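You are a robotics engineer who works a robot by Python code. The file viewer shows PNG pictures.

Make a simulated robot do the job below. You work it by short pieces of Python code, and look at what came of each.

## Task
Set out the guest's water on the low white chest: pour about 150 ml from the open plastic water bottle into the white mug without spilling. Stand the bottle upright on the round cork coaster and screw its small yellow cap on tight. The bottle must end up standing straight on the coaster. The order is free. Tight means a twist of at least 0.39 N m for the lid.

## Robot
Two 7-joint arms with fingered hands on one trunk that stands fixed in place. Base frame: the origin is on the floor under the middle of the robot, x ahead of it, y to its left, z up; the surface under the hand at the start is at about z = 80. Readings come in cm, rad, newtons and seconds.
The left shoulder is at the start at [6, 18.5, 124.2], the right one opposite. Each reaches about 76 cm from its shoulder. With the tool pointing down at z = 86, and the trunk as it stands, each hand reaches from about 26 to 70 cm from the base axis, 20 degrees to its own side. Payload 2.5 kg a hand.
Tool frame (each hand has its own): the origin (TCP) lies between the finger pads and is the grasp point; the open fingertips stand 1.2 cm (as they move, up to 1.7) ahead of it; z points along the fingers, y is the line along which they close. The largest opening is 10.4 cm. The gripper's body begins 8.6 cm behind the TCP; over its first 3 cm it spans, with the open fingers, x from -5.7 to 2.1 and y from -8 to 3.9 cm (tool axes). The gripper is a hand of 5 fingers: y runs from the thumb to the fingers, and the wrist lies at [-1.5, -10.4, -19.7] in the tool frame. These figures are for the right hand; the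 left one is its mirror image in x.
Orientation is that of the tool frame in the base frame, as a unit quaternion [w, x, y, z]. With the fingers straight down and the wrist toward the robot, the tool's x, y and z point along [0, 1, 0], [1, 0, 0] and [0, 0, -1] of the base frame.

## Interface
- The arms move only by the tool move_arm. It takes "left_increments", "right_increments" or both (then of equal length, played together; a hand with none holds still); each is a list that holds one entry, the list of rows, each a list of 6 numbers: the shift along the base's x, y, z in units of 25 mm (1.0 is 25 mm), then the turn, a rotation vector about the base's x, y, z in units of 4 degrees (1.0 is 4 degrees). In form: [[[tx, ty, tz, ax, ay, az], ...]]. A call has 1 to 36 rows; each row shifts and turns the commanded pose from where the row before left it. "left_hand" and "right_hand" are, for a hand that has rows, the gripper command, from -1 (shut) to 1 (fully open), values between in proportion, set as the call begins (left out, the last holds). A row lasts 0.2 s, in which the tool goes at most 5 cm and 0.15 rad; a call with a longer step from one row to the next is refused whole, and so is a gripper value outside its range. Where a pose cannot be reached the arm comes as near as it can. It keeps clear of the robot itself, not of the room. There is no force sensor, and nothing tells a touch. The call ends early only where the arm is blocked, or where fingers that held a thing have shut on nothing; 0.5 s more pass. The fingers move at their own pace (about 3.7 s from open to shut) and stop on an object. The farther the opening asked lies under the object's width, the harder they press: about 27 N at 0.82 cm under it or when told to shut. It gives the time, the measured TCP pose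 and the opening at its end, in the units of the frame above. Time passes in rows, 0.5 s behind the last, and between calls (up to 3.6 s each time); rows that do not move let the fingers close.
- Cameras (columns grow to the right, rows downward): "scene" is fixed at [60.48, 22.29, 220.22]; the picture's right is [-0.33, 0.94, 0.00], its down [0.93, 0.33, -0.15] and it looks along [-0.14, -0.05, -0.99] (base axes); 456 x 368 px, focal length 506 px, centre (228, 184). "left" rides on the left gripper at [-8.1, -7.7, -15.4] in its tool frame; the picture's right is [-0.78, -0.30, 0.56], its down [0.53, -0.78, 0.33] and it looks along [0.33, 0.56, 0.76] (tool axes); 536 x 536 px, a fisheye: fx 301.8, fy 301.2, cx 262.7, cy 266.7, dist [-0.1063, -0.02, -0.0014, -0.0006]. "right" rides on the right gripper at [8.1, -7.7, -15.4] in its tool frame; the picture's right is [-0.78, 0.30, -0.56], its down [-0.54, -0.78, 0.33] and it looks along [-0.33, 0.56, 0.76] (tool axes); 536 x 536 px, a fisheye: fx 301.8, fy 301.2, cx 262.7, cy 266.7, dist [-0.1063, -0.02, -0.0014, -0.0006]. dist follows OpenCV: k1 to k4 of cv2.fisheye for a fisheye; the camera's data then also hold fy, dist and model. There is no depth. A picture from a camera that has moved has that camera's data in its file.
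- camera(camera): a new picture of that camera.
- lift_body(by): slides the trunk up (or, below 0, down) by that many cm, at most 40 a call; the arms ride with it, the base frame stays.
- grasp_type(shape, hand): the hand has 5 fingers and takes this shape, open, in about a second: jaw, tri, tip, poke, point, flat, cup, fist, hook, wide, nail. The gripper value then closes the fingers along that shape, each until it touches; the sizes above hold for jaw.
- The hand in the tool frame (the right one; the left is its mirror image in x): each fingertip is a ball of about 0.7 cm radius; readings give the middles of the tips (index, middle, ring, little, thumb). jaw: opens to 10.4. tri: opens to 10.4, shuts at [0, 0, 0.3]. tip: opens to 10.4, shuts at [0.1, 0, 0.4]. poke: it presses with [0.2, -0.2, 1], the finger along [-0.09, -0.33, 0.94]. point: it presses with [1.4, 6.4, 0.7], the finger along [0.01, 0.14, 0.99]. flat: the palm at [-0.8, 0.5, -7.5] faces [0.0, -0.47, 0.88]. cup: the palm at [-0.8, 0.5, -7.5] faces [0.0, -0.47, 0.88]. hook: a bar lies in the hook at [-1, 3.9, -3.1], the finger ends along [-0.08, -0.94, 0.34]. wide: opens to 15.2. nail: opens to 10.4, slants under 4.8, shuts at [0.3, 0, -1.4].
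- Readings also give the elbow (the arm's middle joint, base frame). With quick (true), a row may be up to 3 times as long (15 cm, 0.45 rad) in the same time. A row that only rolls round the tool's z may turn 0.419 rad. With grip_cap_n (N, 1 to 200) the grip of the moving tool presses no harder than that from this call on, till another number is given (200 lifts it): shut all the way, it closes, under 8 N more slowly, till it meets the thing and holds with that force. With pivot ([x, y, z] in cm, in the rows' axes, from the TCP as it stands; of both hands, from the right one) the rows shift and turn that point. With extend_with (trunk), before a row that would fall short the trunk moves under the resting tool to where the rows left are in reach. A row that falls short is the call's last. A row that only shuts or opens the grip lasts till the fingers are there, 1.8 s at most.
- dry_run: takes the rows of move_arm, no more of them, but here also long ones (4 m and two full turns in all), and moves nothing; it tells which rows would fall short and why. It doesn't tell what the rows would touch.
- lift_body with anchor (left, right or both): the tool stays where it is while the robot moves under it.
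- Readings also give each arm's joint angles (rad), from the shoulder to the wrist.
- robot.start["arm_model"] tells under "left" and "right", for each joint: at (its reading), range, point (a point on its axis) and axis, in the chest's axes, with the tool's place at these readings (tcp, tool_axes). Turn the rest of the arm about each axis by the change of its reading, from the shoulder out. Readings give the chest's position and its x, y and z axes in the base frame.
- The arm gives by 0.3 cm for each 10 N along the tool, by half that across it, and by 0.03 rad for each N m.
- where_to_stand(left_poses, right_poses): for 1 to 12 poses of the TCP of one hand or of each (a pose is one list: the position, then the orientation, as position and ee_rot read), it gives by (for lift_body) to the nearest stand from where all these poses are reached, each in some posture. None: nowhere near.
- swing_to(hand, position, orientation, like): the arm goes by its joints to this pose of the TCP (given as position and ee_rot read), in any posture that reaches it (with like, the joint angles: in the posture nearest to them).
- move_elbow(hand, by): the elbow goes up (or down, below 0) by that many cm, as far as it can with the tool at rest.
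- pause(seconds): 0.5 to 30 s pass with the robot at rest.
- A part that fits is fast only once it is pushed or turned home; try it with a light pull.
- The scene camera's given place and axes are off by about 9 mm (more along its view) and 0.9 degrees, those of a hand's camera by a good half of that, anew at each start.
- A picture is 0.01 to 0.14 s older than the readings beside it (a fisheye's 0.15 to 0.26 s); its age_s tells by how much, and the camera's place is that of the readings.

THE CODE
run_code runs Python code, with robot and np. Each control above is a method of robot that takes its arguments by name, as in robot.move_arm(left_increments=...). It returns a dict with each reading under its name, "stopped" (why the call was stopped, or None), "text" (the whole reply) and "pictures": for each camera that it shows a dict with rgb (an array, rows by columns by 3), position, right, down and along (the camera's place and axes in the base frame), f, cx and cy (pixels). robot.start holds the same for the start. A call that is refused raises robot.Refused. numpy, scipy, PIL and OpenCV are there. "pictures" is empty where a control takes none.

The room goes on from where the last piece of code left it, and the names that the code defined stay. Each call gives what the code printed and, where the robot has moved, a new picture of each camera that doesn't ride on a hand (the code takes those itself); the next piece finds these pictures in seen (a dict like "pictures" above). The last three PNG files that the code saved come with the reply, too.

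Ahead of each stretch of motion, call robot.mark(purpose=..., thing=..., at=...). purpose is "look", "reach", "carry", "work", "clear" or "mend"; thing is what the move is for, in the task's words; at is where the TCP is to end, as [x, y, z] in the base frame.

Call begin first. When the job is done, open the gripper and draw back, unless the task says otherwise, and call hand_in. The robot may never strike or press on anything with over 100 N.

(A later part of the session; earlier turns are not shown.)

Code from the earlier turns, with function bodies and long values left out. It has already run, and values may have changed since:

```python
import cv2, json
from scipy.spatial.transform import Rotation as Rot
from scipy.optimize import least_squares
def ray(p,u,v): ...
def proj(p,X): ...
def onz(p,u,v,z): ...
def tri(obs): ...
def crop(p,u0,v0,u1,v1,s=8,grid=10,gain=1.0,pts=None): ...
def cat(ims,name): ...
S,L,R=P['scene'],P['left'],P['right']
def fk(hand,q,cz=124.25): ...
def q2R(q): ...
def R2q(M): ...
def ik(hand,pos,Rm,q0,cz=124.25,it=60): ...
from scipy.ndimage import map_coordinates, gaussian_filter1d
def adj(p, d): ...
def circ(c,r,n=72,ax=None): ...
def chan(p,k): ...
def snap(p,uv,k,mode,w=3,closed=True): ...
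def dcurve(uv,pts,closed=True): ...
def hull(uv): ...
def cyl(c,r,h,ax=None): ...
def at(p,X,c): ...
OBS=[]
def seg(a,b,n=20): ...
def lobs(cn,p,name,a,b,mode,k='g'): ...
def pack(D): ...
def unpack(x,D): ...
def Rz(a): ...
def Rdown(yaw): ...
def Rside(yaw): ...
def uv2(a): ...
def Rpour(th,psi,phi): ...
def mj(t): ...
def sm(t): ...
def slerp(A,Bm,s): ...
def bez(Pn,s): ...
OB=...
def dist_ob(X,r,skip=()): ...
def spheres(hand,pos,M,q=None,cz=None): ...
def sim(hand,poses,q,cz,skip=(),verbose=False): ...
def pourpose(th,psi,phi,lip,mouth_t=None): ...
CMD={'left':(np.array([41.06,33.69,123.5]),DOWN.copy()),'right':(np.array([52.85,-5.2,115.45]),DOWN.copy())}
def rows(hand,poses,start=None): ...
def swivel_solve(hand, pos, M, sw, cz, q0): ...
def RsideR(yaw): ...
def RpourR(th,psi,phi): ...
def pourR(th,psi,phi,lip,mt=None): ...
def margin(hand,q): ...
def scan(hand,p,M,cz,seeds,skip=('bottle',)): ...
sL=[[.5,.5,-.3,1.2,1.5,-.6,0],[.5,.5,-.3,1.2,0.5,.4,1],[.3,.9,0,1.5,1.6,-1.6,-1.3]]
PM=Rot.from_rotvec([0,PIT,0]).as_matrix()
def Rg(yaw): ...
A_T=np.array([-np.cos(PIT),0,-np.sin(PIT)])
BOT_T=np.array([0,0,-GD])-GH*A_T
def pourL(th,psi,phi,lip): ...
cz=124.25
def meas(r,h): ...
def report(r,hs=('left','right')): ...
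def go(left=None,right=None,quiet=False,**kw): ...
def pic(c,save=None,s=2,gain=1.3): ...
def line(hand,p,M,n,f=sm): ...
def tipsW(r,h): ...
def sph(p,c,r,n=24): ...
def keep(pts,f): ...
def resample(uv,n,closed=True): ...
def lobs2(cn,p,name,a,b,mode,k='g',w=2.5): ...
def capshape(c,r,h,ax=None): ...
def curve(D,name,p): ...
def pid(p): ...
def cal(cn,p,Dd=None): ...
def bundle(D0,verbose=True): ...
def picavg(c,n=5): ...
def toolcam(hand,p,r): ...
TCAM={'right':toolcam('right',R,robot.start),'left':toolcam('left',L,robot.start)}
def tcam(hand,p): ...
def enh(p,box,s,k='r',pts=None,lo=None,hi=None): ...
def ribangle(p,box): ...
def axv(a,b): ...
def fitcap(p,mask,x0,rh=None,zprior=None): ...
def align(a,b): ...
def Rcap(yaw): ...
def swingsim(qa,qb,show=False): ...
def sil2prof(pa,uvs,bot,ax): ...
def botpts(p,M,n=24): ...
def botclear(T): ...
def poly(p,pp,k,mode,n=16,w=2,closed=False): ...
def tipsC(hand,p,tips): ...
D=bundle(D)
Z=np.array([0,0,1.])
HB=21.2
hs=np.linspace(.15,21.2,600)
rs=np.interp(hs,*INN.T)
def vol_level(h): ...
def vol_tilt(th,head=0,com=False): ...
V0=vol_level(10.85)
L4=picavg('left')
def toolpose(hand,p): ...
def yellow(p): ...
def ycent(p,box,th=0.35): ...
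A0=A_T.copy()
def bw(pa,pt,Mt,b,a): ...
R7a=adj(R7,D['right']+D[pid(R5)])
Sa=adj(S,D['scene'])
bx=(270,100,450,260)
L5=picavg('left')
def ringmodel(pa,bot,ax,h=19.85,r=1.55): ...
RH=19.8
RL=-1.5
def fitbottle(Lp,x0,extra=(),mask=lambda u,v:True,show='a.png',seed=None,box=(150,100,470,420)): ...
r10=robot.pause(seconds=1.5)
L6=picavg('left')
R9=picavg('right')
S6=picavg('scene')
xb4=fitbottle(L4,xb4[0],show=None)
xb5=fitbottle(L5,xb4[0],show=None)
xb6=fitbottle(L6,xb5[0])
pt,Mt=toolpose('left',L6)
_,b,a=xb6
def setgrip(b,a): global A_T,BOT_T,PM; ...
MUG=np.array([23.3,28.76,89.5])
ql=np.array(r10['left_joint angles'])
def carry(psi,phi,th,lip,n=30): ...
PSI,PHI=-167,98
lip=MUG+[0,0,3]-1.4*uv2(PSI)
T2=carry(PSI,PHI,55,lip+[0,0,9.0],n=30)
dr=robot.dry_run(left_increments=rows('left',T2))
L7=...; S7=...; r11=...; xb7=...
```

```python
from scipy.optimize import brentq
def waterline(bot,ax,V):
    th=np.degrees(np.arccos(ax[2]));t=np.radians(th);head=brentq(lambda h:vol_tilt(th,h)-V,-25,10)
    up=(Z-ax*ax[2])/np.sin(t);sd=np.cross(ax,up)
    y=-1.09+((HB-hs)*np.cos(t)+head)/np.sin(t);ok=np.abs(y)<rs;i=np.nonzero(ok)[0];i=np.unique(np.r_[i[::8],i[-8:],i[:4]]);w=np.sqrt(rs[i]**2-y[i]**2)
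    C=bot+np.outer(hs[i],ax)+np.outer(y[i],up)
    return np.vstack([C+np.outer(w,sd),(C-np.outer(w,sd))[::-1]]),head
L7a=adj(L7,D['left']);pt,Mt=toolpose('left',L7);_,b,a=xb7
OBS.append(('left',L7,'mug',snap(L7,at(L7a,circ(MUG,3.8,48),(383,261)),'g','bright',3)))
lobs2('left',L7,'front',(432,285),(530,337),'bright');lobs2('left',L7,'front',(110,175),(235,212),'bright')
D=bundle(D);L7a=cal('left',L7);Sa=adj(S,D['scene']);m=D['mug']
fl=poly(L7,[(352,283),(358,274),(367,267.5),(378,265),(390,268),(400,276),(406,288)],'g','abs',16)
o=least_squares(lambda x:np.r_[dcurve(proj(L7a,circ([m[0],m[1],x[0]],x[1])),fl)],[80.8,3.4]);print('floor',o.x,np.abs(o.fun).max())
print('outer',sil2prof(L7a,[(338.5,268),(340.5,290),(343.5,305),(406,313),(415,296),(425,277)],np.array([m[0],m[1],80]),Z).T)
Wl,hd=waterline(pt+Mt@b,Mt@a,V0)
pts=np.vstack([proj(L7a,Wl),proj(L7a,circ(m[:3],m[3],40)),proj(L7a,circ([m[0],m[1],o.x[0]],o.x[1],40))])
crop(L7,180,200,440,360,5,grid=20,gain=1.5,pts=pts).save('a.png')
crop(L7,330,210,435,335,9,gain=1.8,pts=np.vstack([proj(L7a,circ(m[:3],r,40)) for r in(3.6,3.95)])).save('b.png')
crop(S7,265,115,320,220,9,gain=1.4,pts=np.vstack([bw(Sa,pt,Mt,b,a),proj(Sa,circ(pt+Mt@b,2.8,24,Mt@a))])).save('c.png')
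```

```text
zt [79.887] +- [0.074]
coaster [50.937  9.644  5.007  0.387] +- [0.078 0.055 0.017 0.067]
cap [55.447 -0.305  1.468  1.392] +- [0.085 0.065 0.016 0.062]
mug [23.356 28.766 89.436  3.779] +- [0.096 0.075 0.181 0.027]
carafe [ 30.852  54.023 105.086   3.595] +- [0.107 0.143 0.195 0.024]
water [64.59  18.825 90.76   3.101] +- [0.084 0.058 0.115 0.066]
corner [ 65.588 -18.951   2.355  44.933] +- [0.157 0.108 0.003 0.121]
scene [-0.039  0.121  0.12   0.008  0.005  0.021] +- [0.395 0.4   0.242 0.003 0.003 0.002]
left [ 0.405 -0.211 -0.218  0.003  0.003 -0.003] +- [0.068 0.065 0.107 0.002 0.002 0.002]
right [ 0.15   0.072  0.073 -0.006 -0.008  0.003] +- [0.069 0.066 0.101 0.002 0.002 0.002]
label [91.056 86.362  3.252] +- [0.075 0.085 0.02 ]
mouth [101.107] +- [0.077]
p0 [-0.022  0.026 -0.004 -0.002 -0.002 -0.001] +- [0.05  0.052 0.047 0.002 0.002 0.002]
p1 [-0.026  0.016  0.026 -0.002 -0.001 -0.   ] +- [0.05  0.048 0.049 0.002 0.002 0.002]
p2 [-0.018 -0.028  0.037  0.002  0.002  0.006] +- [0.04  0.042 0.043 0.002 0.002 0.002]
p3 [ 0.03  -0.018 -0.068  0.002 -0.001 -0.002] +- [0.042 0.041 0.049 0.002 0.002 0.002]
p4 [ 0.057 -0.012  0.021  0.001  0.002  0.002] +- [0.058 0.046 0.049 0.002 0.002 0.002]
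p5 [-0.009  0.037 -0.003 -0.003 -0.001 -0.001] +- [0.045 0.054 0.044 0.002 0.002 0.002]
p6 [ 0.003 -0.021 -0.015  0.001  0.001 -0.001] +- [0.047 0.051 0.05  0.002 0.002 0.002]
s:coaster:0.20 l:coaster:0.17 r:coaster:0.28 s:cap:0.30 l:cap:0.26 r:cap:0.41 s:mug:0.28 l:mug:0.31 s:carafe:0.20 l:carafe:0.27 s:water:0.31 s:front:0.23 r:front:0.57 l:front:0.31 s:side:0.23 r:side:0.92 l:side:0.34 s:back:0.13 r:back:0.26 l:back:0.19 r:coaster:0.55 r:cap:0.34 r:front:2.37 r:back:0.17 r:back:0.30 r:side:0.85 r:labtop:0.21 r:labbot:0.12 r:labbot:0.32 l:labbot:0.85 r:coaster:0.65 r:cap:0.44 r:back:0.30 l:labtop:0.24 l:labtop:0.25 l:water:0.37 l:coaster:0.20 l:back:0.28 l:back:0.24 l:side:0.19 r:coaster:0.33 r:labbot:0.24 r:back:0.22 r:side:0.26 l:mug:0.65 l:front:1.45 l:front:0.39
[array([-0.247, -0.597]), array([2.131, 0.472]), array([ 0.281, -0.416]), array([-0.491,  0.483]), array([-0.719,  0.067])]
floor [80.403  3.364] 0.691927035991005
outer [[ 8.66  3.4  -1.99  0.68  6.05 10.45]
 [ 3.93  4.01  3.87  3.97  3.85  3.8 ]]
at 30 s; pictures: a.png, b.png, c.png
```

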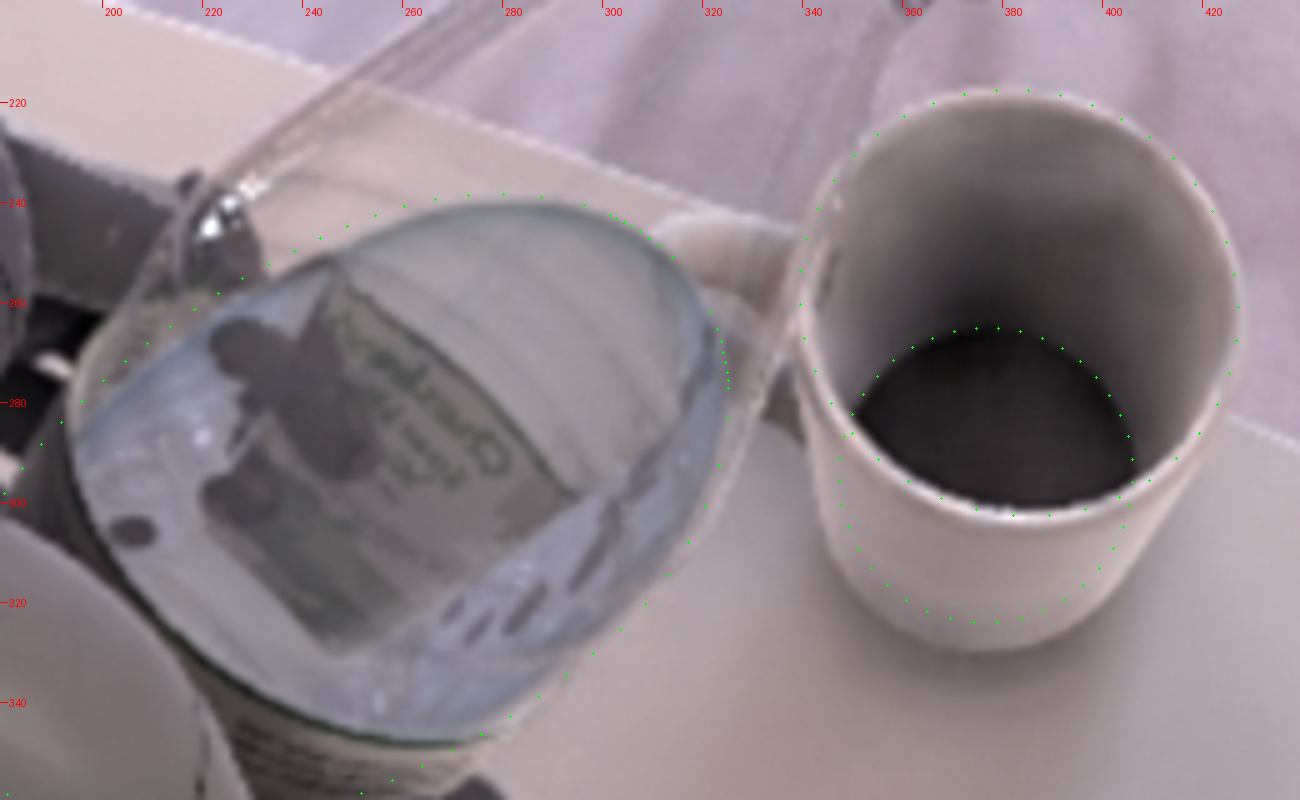

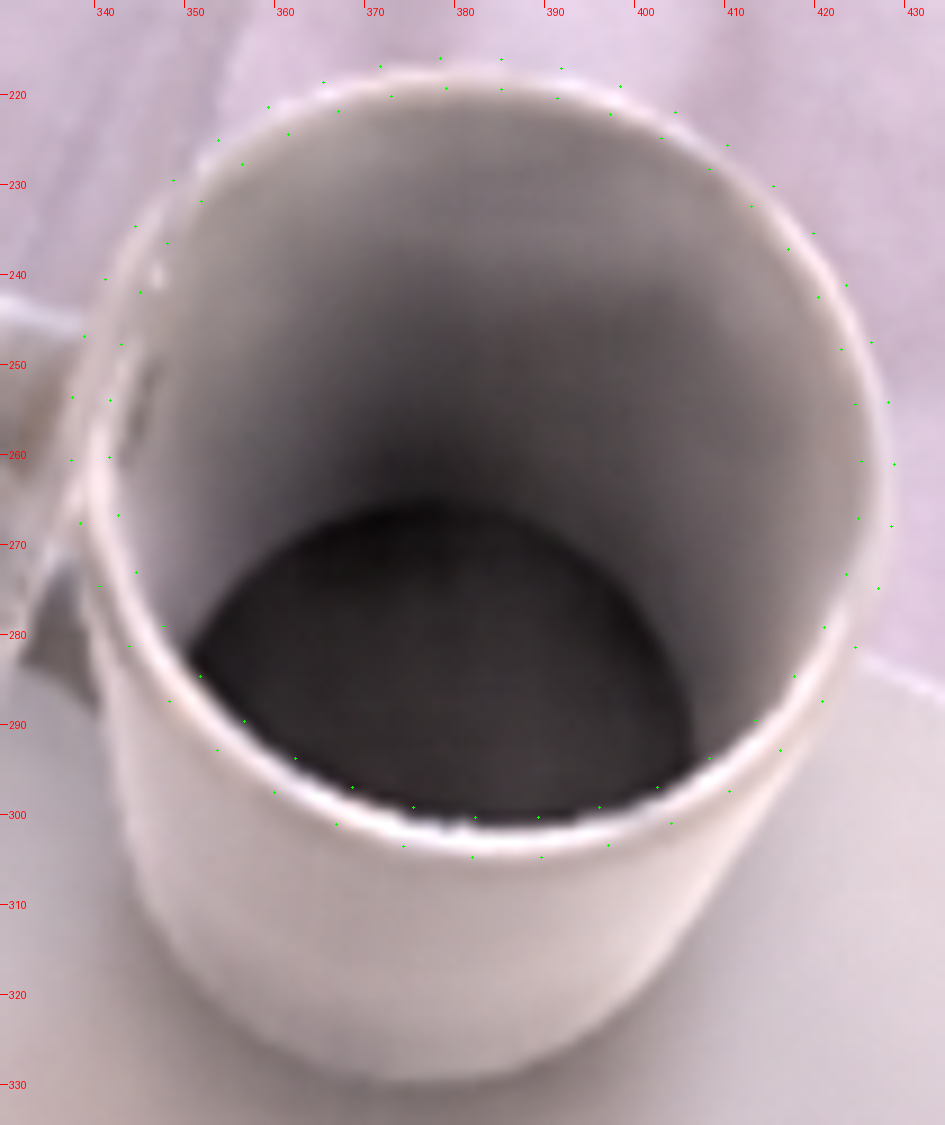

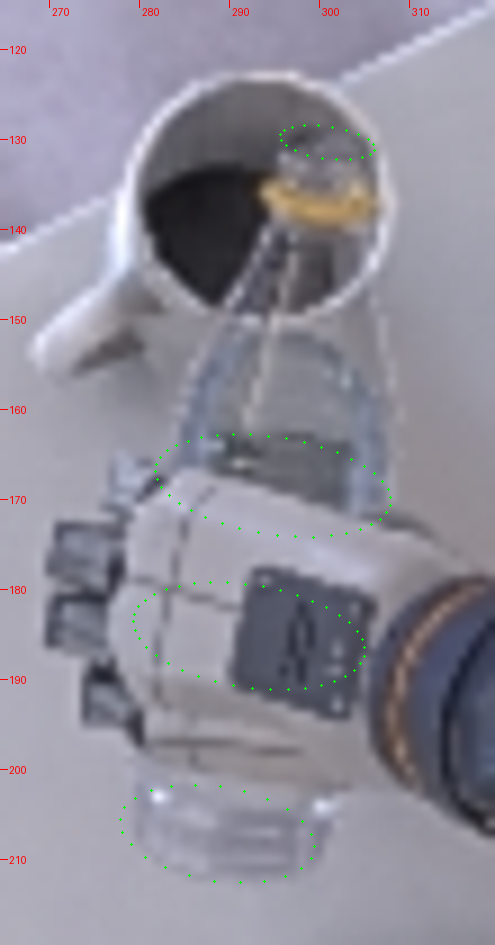

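```python
MUG=D['mug'][:3].copy();setgrip(xb7[1]-0.08*xb7[2],xb7[2])
def lipat(th):return MUG-1.1*uv2(PSI)+[0,0,np.interp(th,[54,66,79,84,88,92],[12.3,7.3,3.1,2.4,2.0,1.9])]
def ppose(th):return pourL(th,PSI,PHI,lipat(th))
def blend(hand,f,ts):
    # follow f, fading out the offset between the present command and f(0)
    p0,M0=CMD[hand];pa,Ma=f(0);dp=p0-pa;dR=Rot.from_matrix(M0@Ma.T).as_rotvec();T=[]
    for s in ts:
        p,M=f(s);T.append((p+dp*(1-s),Rot.from_rotvec(dR*(1-s)).as_matrix()@M))
    return T
T3=blend('left',lambda s:ppose(54+25*s),sm(np.linspace(0,1,15)[1:]))
Tx=[ppose(t) for t in range(80,95)]
ql=np.array(r11['left_joint angles']);print(sim('left',T3+Tx,ql,cz,['bottle']),botclear(T3+Tx))
dr=robot.dry_run(left_increments=rows('left',T3+Tx));print(dr['text'].split('\n')[0])
def look(xb,V,zw=None):
    Lp=picavg('left',3);Sp=picavg('scene',3);xb=fitbottle(Lp,xb[0],show=None);pt,Mt=toolpose('left',Lp);La_=adj(Lp,D['left'])
    Wl,hd=waterline(pt+Mt@xb[1],Mt@xb[2],V);print('head',hd)
    pts=[proj(La_,Wl),proj(La_,circ(MUG,3.78,40))]
    if zw:pts.append(proj(La_,circ([*MUG[:2],zw],3.55,40)))
    crop(Lp,175,80,465,370,4,grid=20,gain=1.5,pts=np.vstack(pts)).save('a.png')
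    cat([crop(Lp,295,85,455,265,5,grid=10,gain=1.7),crop(Sp,268,115,318,175,11,gain=1.6)],'b.png')
    return Lp,Sp,xb
if 'every row' in dr['text']:
    robot.mark(purpose='work',thing='pour water from the bottle into the white mug',at=[float(x) for x in ppose(88)[0]])
    r12=go(left=T3)
    L8,S8,xb8=look(xb7,V0)
```

```text
(array([ 1.693,  1.602, -2.202,  1.949, -1.34 ,  0.562,  1.676]), np.float64(0.0), np.float64(0.35), {'mug': 6.7, 'handle': 3.6, 'carafe': 6.0, 'bowl': 8.4, 'lamp': 15.3, 'top': 6.7}) {'mug': 1.4, 'handle': 2.6, 'carafe': 15.1, 'bowl': 4.6, 'lamp': 36.8, 'top': 6.5}
every row is in reach
t 33.5 stopped None chest [-0.01, -0.16, 124.17]
left [36.34 32.05 88.85] err [ 0.06  -0.104 -0.114] rot err deg [-0.113 -0.163 -0.242] open 3.9 
  q [1.574, 1.414, -2.114, 1.721, -1.07, 0.757, 1.606] elbow [11.88, 44.81, 123.32] 
  tips [[-0.44, 2.44, 0.35], [1.2, 2.6, 0.38], [2.79, 2.98, -0.09], [4.27, 2.97, -1.32], [-0.09, -2.91, 0.16]]
x [-1.741  0.257 -3.062] [4.887 9.931] res [-0.789  0.056  0.4  ] 0.65 ring [349.247 167.678] 71.1 
 world bottom [44.849 34.008 89.455] mouth [24.636 28.772 93.124] axis [-0.953 -0.247  0.173] tilt 80.03459360761094
head -0.283829461406703
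at 34 s; pictures: scene, a.png, b.png
```

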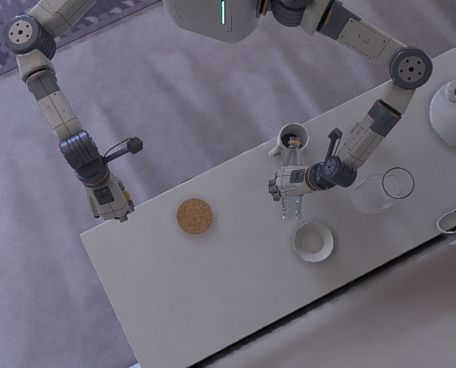

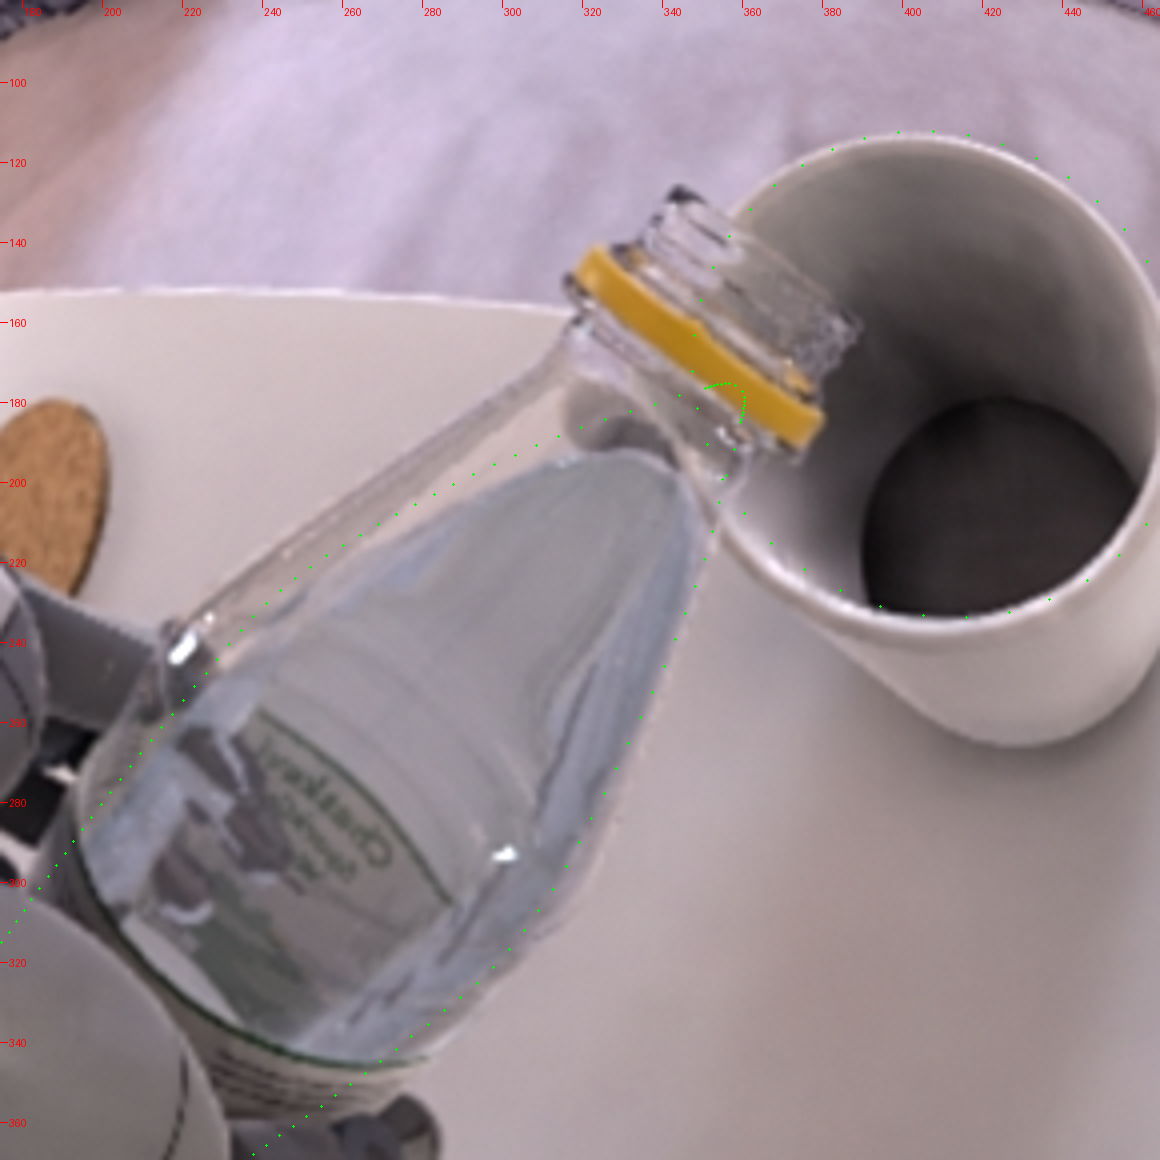

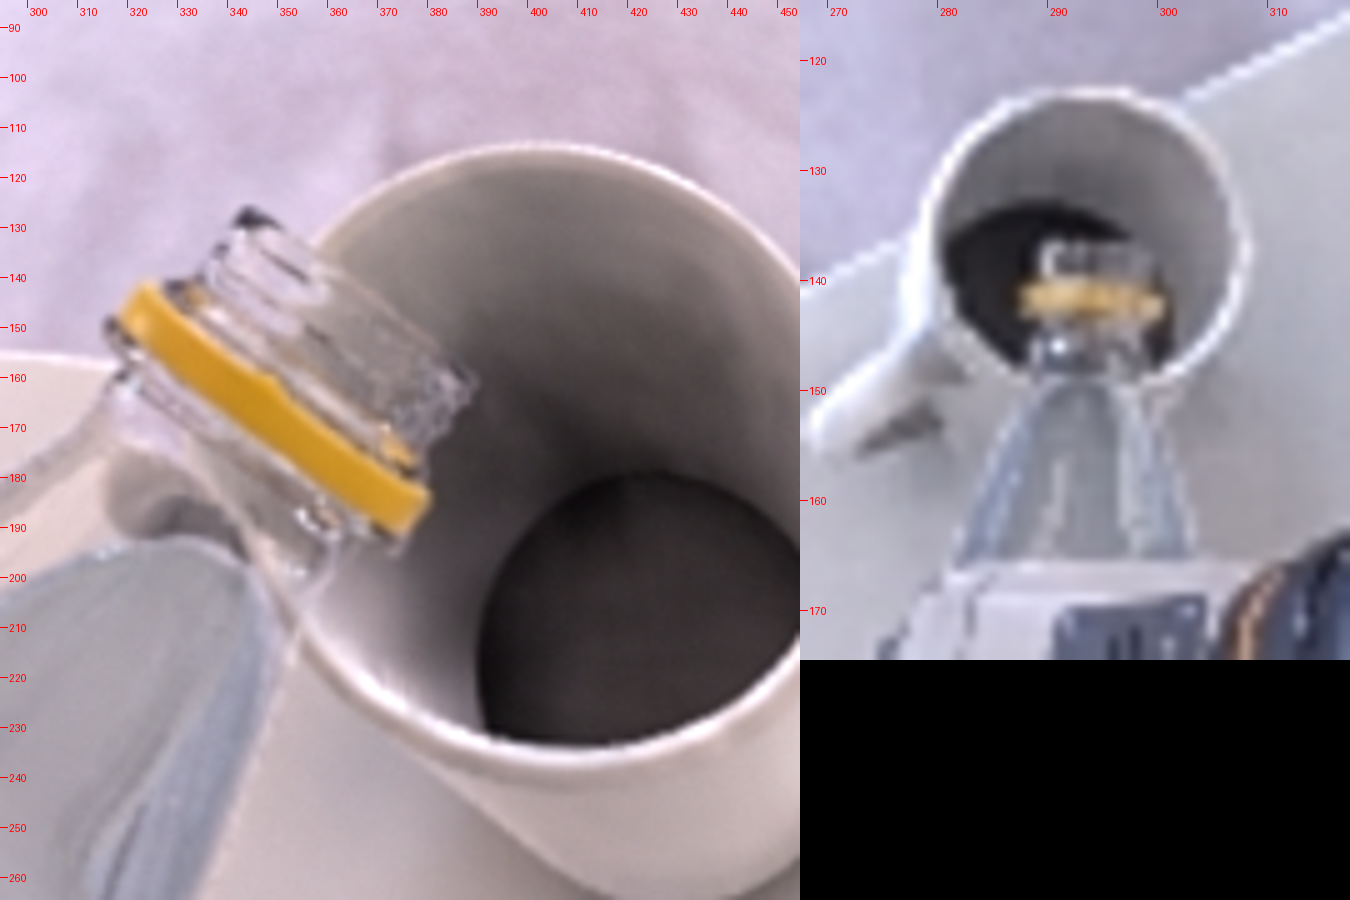

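```python
def lipat(th):return MUG-1.1*uv2(PSI)+[0,0.2,np.interp(th,[54,66,79,84,88,92],[12.3,7.3,3.1,2.6,2.3,2.2])]
def look(xb,V,zw=None):
    Lp=picavg('left',1);Sp=picavg('scene',1);xb=fitbottle(Lp,xb[0],show=None);pt,Mt=toolpose('left',Lp);La_=adj(Lp,D['left'])
    Wl,hd=waterline(pt+Mt@xb[1],Mt@xb[2],V);print('head',hd)
    pts=[proj(La_,Wl),proj(La_,circ(MUG,3.78,40))]
    if zw:pts.append(proj(La_,circ([*MUG[:2],zw],3.55,40)))
    crop(Lp,175,60,485,370,4,grid=20,gain=1.5,pts=np.vstack(pts)).save('a.png')
    cat([crop(Lp,305,70,485,260,5,grid=10,gain=1.7),crop(Sp,268,115,318,175,10,gain=1.6)],'b.png')
    return Lp,Sp,xb
T4=blend('left',lambda s:ppose(79+6.5*s),np.linspace(0,1,11)[1:])
r13=go(left=T4)
L9,S9,xb9=look(xb8,V0-50)
```

```text
t 36.4 stopped None chest [-0.01, -0.15, 124.18]
left [36.53 32.58 89.87] err [-0.067  0.153  0.109] rot err deg [0.097 0.239 0.044] open 3.9 
  q [1.588, 1.501, -2.103, 1.817, -1.178, 0.684, 1.628] elbow [9.55, 45.42, 123.33] 
  tips [[-0.44, 2.44, 0.35], [1.2, 2.6, 0.38], [2.79, 2.98, -0.09], [4.27, 2.97, -1.32], [-0.09, -2.91, 0.16]]
x [-1.763  0.296 -3.077] [4.425 9.794] res [-0.32   0.267  1.435] 0.54 ring [349.978 167.63 ] 70.4 
 world bottom [44.91  34.28  91.574] mouth [24.399 29.068 92.829] axis [-0.967 -0.246  0.059] tilt 86.60780818607711
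head 0.6196640765026334
at 38 s; pictures: scene, a.png, b.png
```

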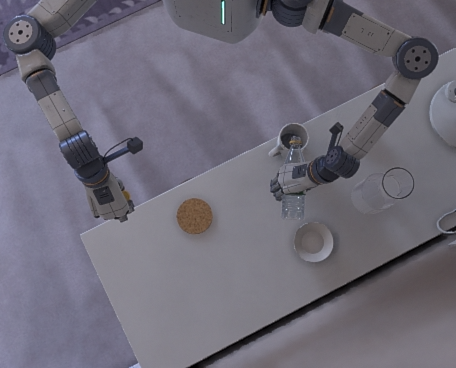

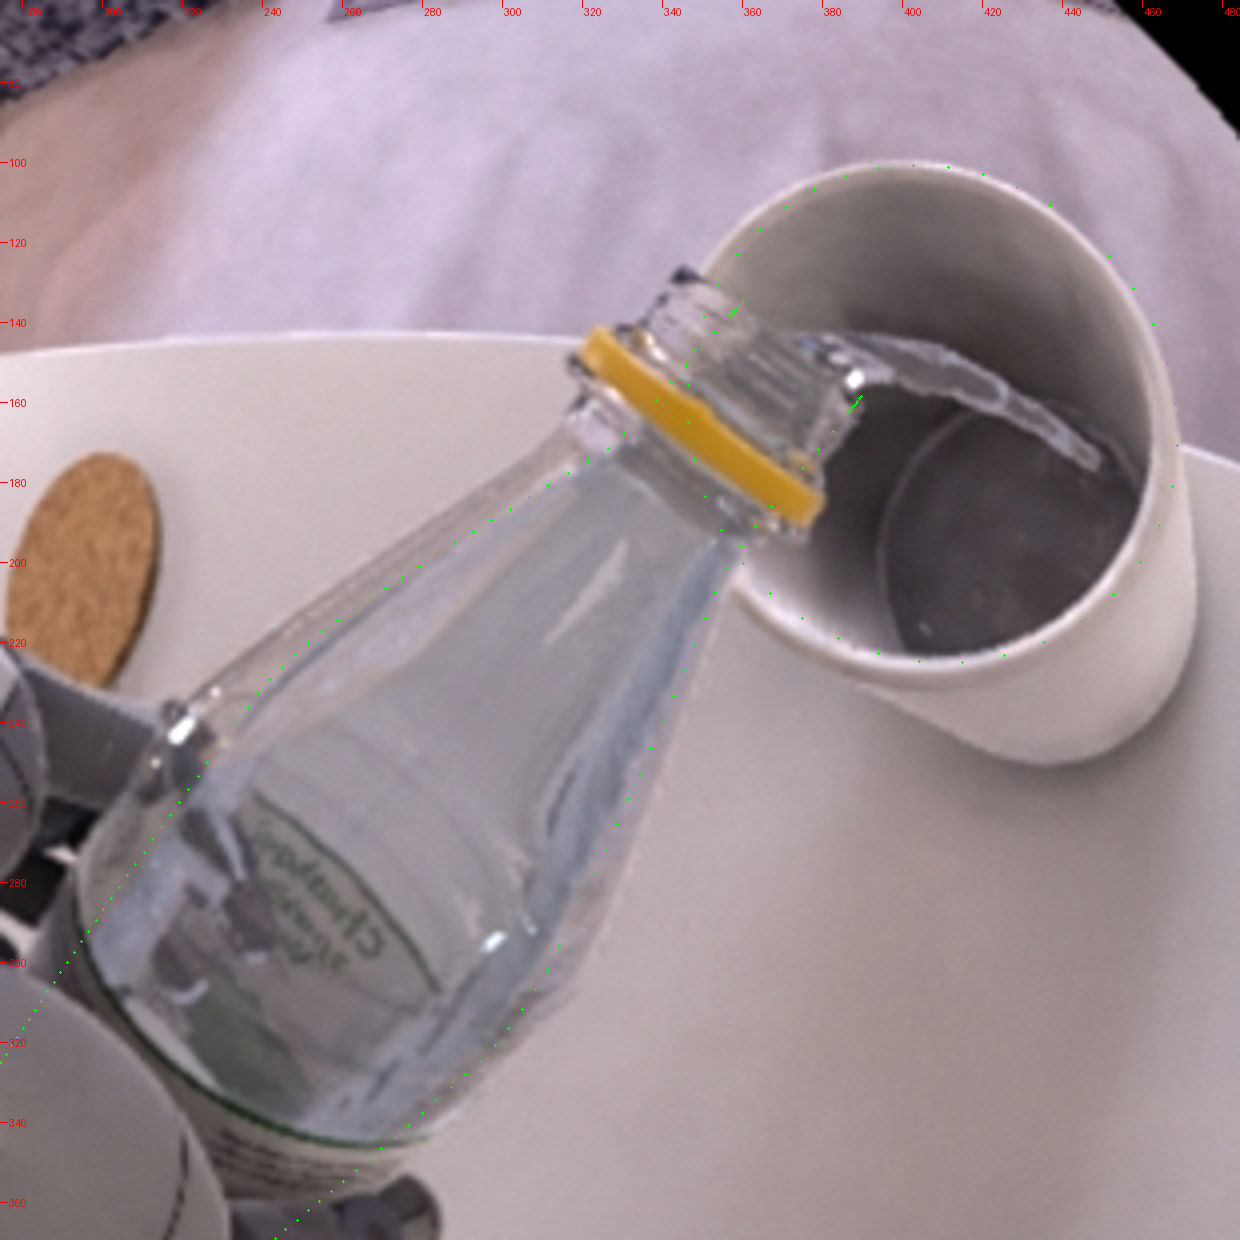

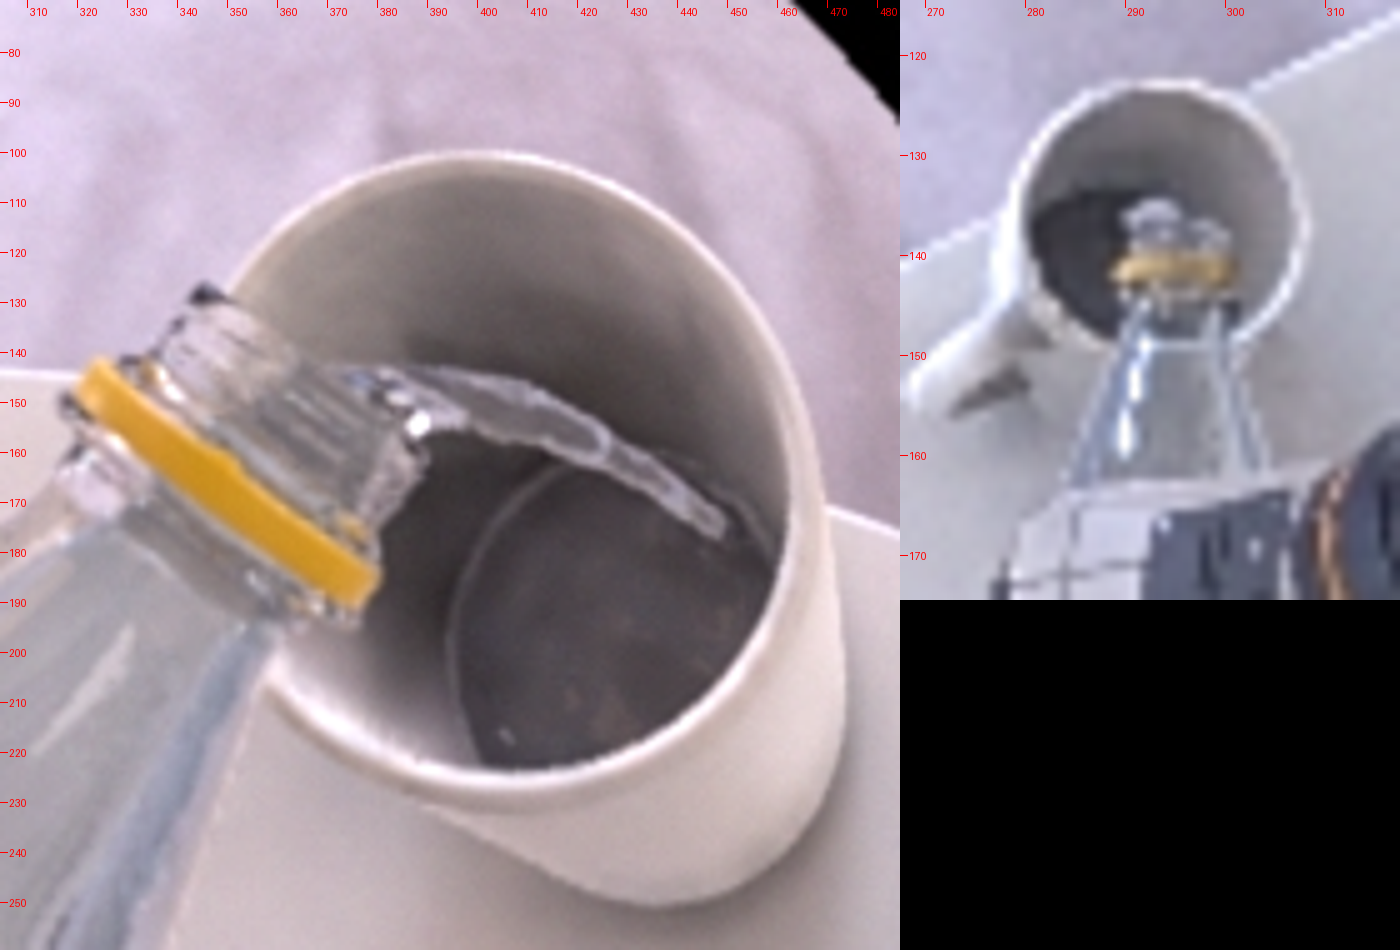

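```python
def rin(z):return np.interp(z,[80.5,89.4],[3.45,3.65])
def mugvol(z):
    zz=np.linspace(80.5,z,50);return float(np.mean(np.pi*rin(zz)**2)*(z-80.5))
def mugcam(Lp):
    pa=adj(Lp,D['left']);c=MUG.copy()
    for w in(4,2):
        pts=keep(snap(Lp,resample(proj(pa,circ(c,3.78)),60),'g','bright',w),lambda u,v:u>362)
        o=least_squares(lambda x:np.r_[dcurve(proj(pa,circ(MUG+x,3.78)),pts),x/0.15],np.zeros(3),loss='soft_l1');c=MUG+o.x
    pa['position']=pa['position']-o.x;return pa,o.x
def level(Lp,mode='ridge'):
    pa,dx=mugcam(Lp);I=chan(Lp,'g');rim=proj(pa,circ(MUG,3.35)).astype(np.float32)
    zs=np.arange(79.5,87,0.04);Pf=[]
    for z in zs:
        uv=proj(pa,circ([*MUG[:2],z],rin(z),180));n=uv-uv.mean(0);n/=np.linalg.norm(n,axis=1)[:,None]
        ok=np.array([cv2.pointPolygonTest(rim,(float(u),float(v)),False)>0 and not(u<393 and v<198 and v>125+(u-352)*.7) for u,v in uv])
        f=lambda s:map_coordinates(I,(uv+s*n)[ok].T[::-1],order=1)
        Pf.append(np.clip(f(0)-(f(2)+f(-2))/2,-8,8).mean() if mode=='ridge' else np.clip(f(1)-f(-1),-25,25).mean())
    Pf=np.array(Pf);i=Pf.argmax()
    return zs[i],Pf[i],pa,dx
L10,S10,xb10=look(xb9,V0-70)
for nm,Lp,md in[('empty',L8,'edge'),('9',L9,'ridge'),('10',L10,'ridge')]:
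    z,sc,pa,dx=level(Lp,md);print(nm,z,sc,dx,mugvol(z))
crop(L10,335,85,485,260,6,gain=1.9,pts=np.vstack([proj(pa,circ([*MUG[:2],z],rin(z),36)),proj(pa,circ(MUG,3.78,36))])).save('c.png')
```

```text
x [-1.794  0.305 -3.084] [ 3.777 10.459] res [-0.398  0.162  1.889] 0.53 ring [350.031 167.727] 70.9 
 world bottom [44.889 34.15  91.431] mouth [24.347 29.138 92.965] axis [-0.969 -0.236  0.072] tilt 85.85006737744688
head 0.27651241897069684
empty 80.34000000000013 14.31257132884506 [ 0.264 -0.058  0.018] -5.9828490494914925
9 80.7800000000002 4.0293599796474595 [ 0.203 -0.098  0.14 ] 10.489092799284897
10 81.90000000000038 2.534613350034583 [ 0.207 -0.105  0.14 ] 52.82877596276238
at 43 s; pictures: a.png, b.png, c.png
```

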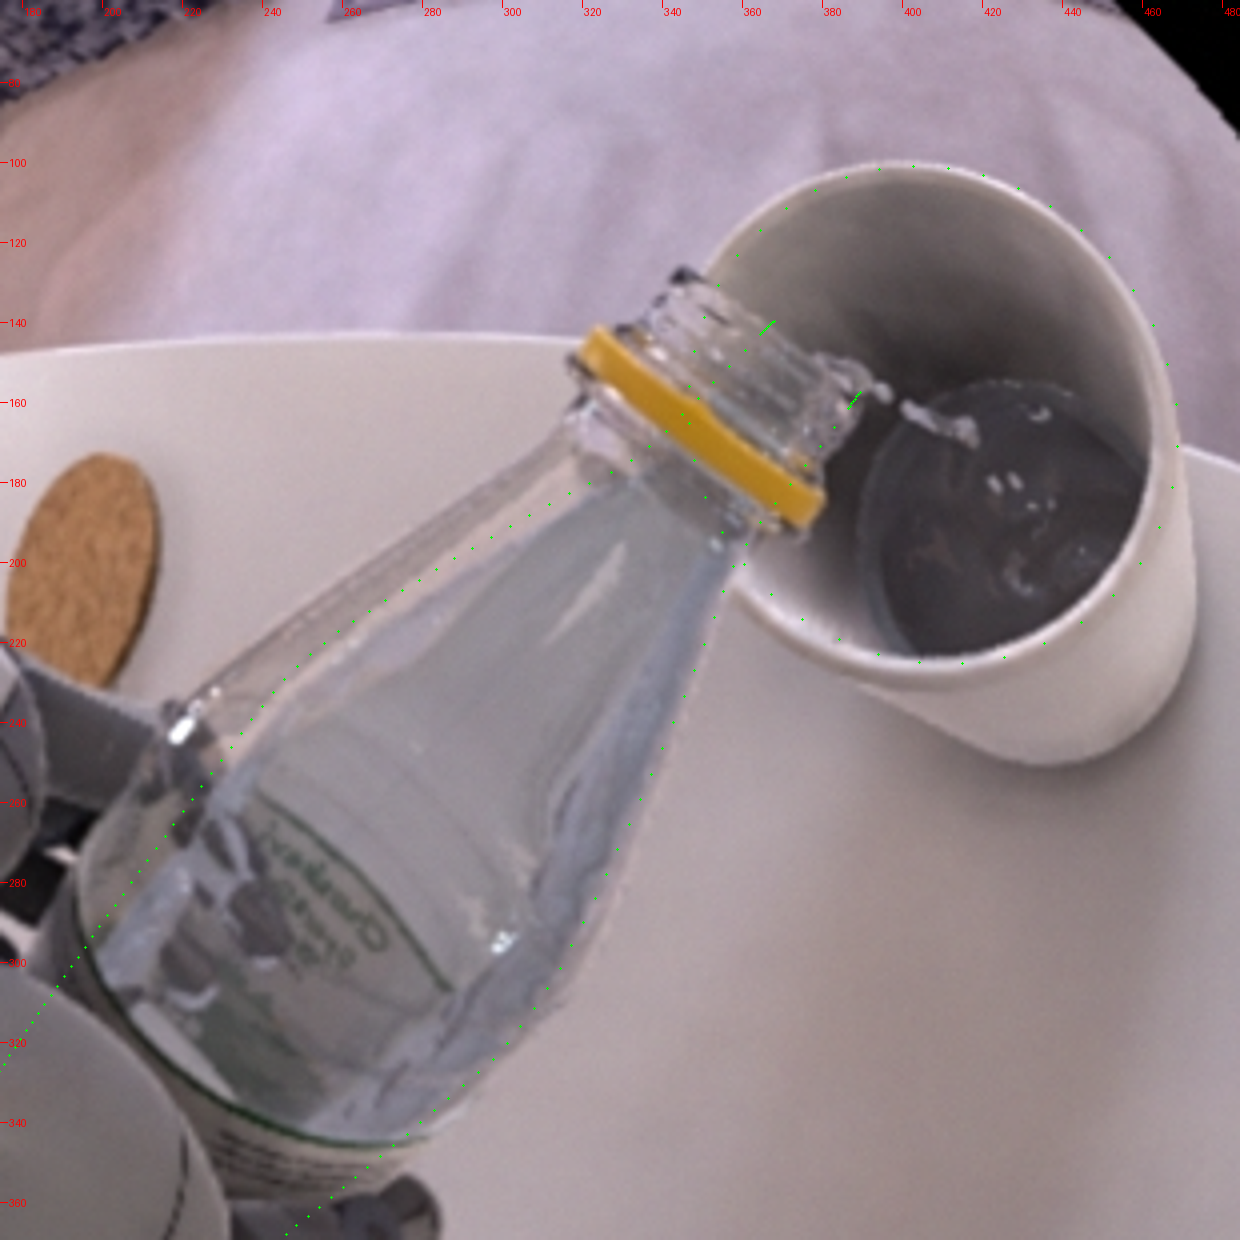

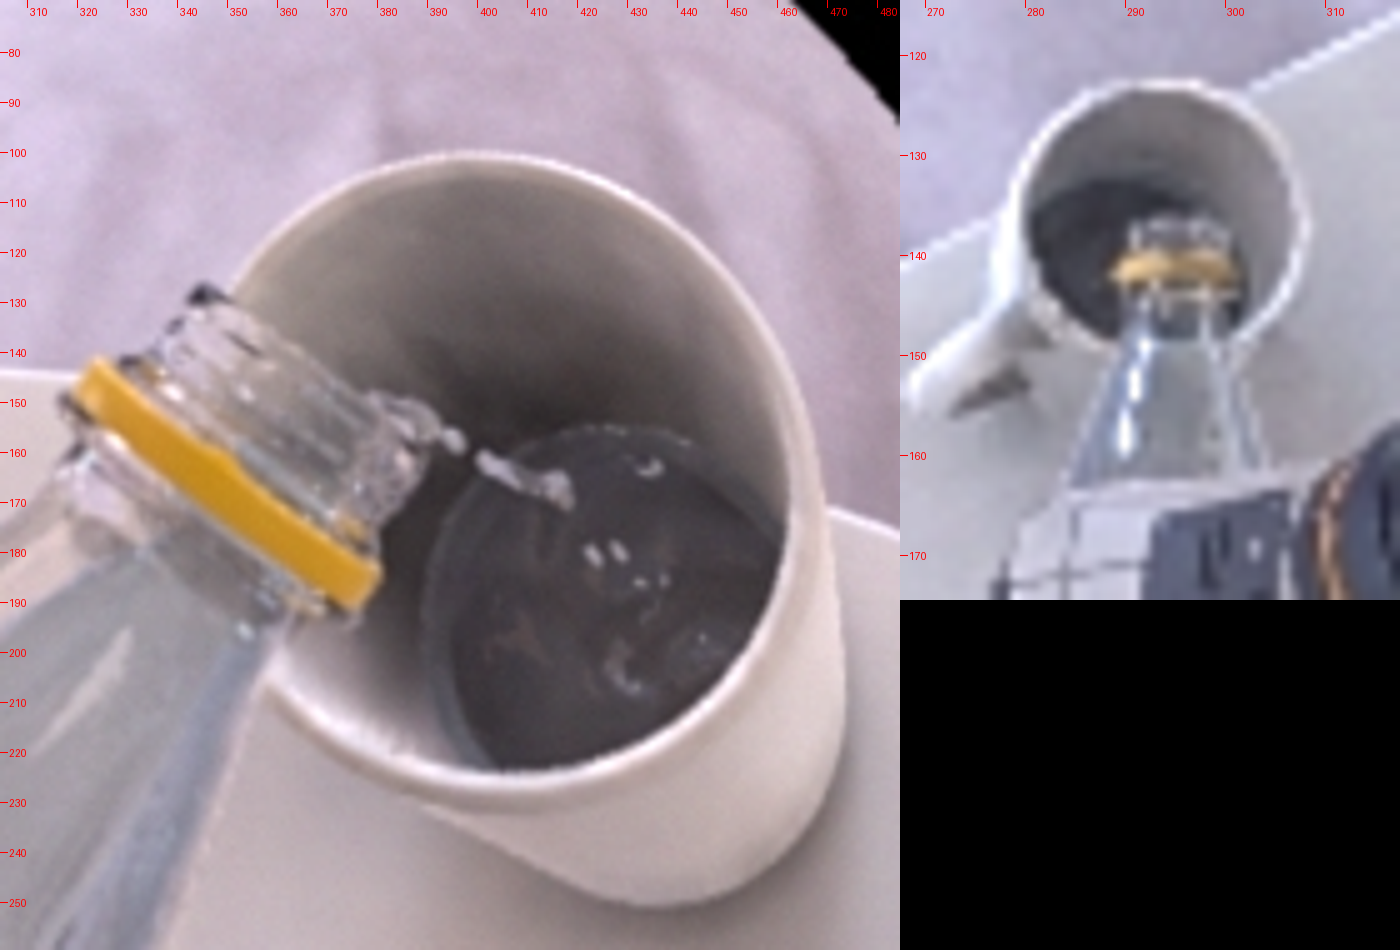

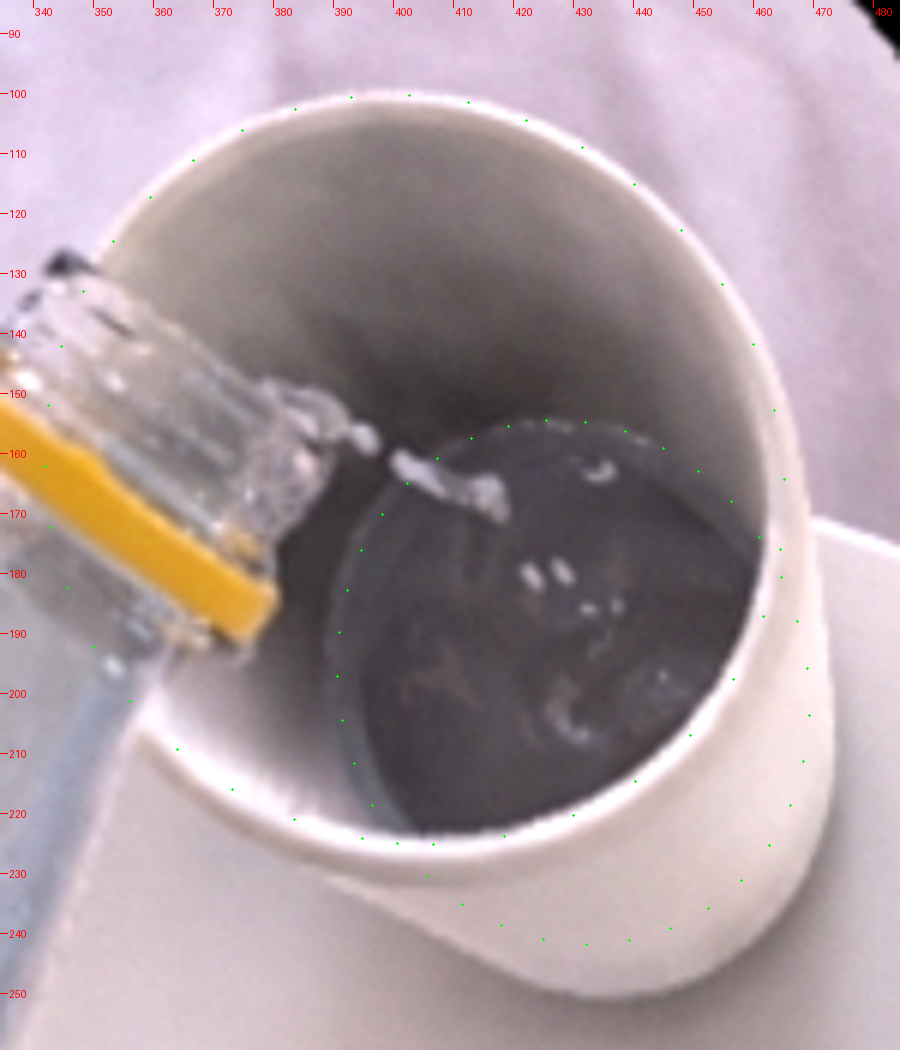

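```python
def mugvol(z):
    zz=np.linspace(80.35,z,50);return float(np.mean(np.pi*rin(zz)**2)*(z-80.35))
La0=pic('left')
r14=go(left=[ppose(t) for t in np.linspace(85.5,88.7,9)[1:]])
seq=[La0,pic('left')]
for i in range(2):
    rr=robot.pause(seconds=1.0);seq.append(pic('left'));print(rr['time_s'])
for Lp in seq:
    z,sc,pa,dx=level(Lp);print(z,sc,dx,mugvol(z))
xb11=fitbottle(seq[-1],xb10[0],show=None)
cat([crop(seq[0],345,85,475,245,5,gain=1.9),crop(seq[1],345,80,475,240,5,gain=1.9)],'b.png')
crop(seq[-1],335,75,485,250,6,gain=1.9,pts=np.vstack([proj(pa,circ([*MUG[:2],z],rin(z),36)),proj(pa,circ(MUG,3.78,36))])).save('c.png')
```

```text
t 49.1 stopped None chest [-0.02, -0.16, 124.18]
left [36.7  32.44 90.43] err [ 0.004 -0.01   0.168] rot err deg [0.305 0.035 0.134] open 3.9 
  q [1.59, 1.539, -2.096, 1.871, -1.243, 0.637, 1.651] elbow [8.65, 45.33, 123.08] 
  tips [[-0.44, 2.44, 0.35], [1.2, 2.6, 0.38], [2.79, 2.98, -0.09], [4.27, 2.97, -1.32], [-0.09, -2.91, 0.16]]
51.0
52.9
82.38000000000045 4.356914479706886 [ 0.206 -0.105  0.134] 76.77327007280337
81.3800000000003 1.859865507356106 [ 0.09  -0.113  0.111] 38.70422623317392
81.26000000000028 1.8999291457606338 [ 0.113 -0.116  0.103] 34.16893226373517
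83.90000000000069 1.731897072627686 [ 0.113 -0.119  0.096] 135.58362738682604
x [-1.793  0.308 -3.075] [ 3.967 10.375] res [-0.362  0.266  2.399] 0.44 ring [349.922 167.481] 70.3 
 world bottom [44.85  34.13  92.323] mouth [24.283 28.997 92.634] axis [-0.97  -0.242  0.015] tilt 89.15943898760366
at 54 s; pictures: scene, b.png, c.png
```

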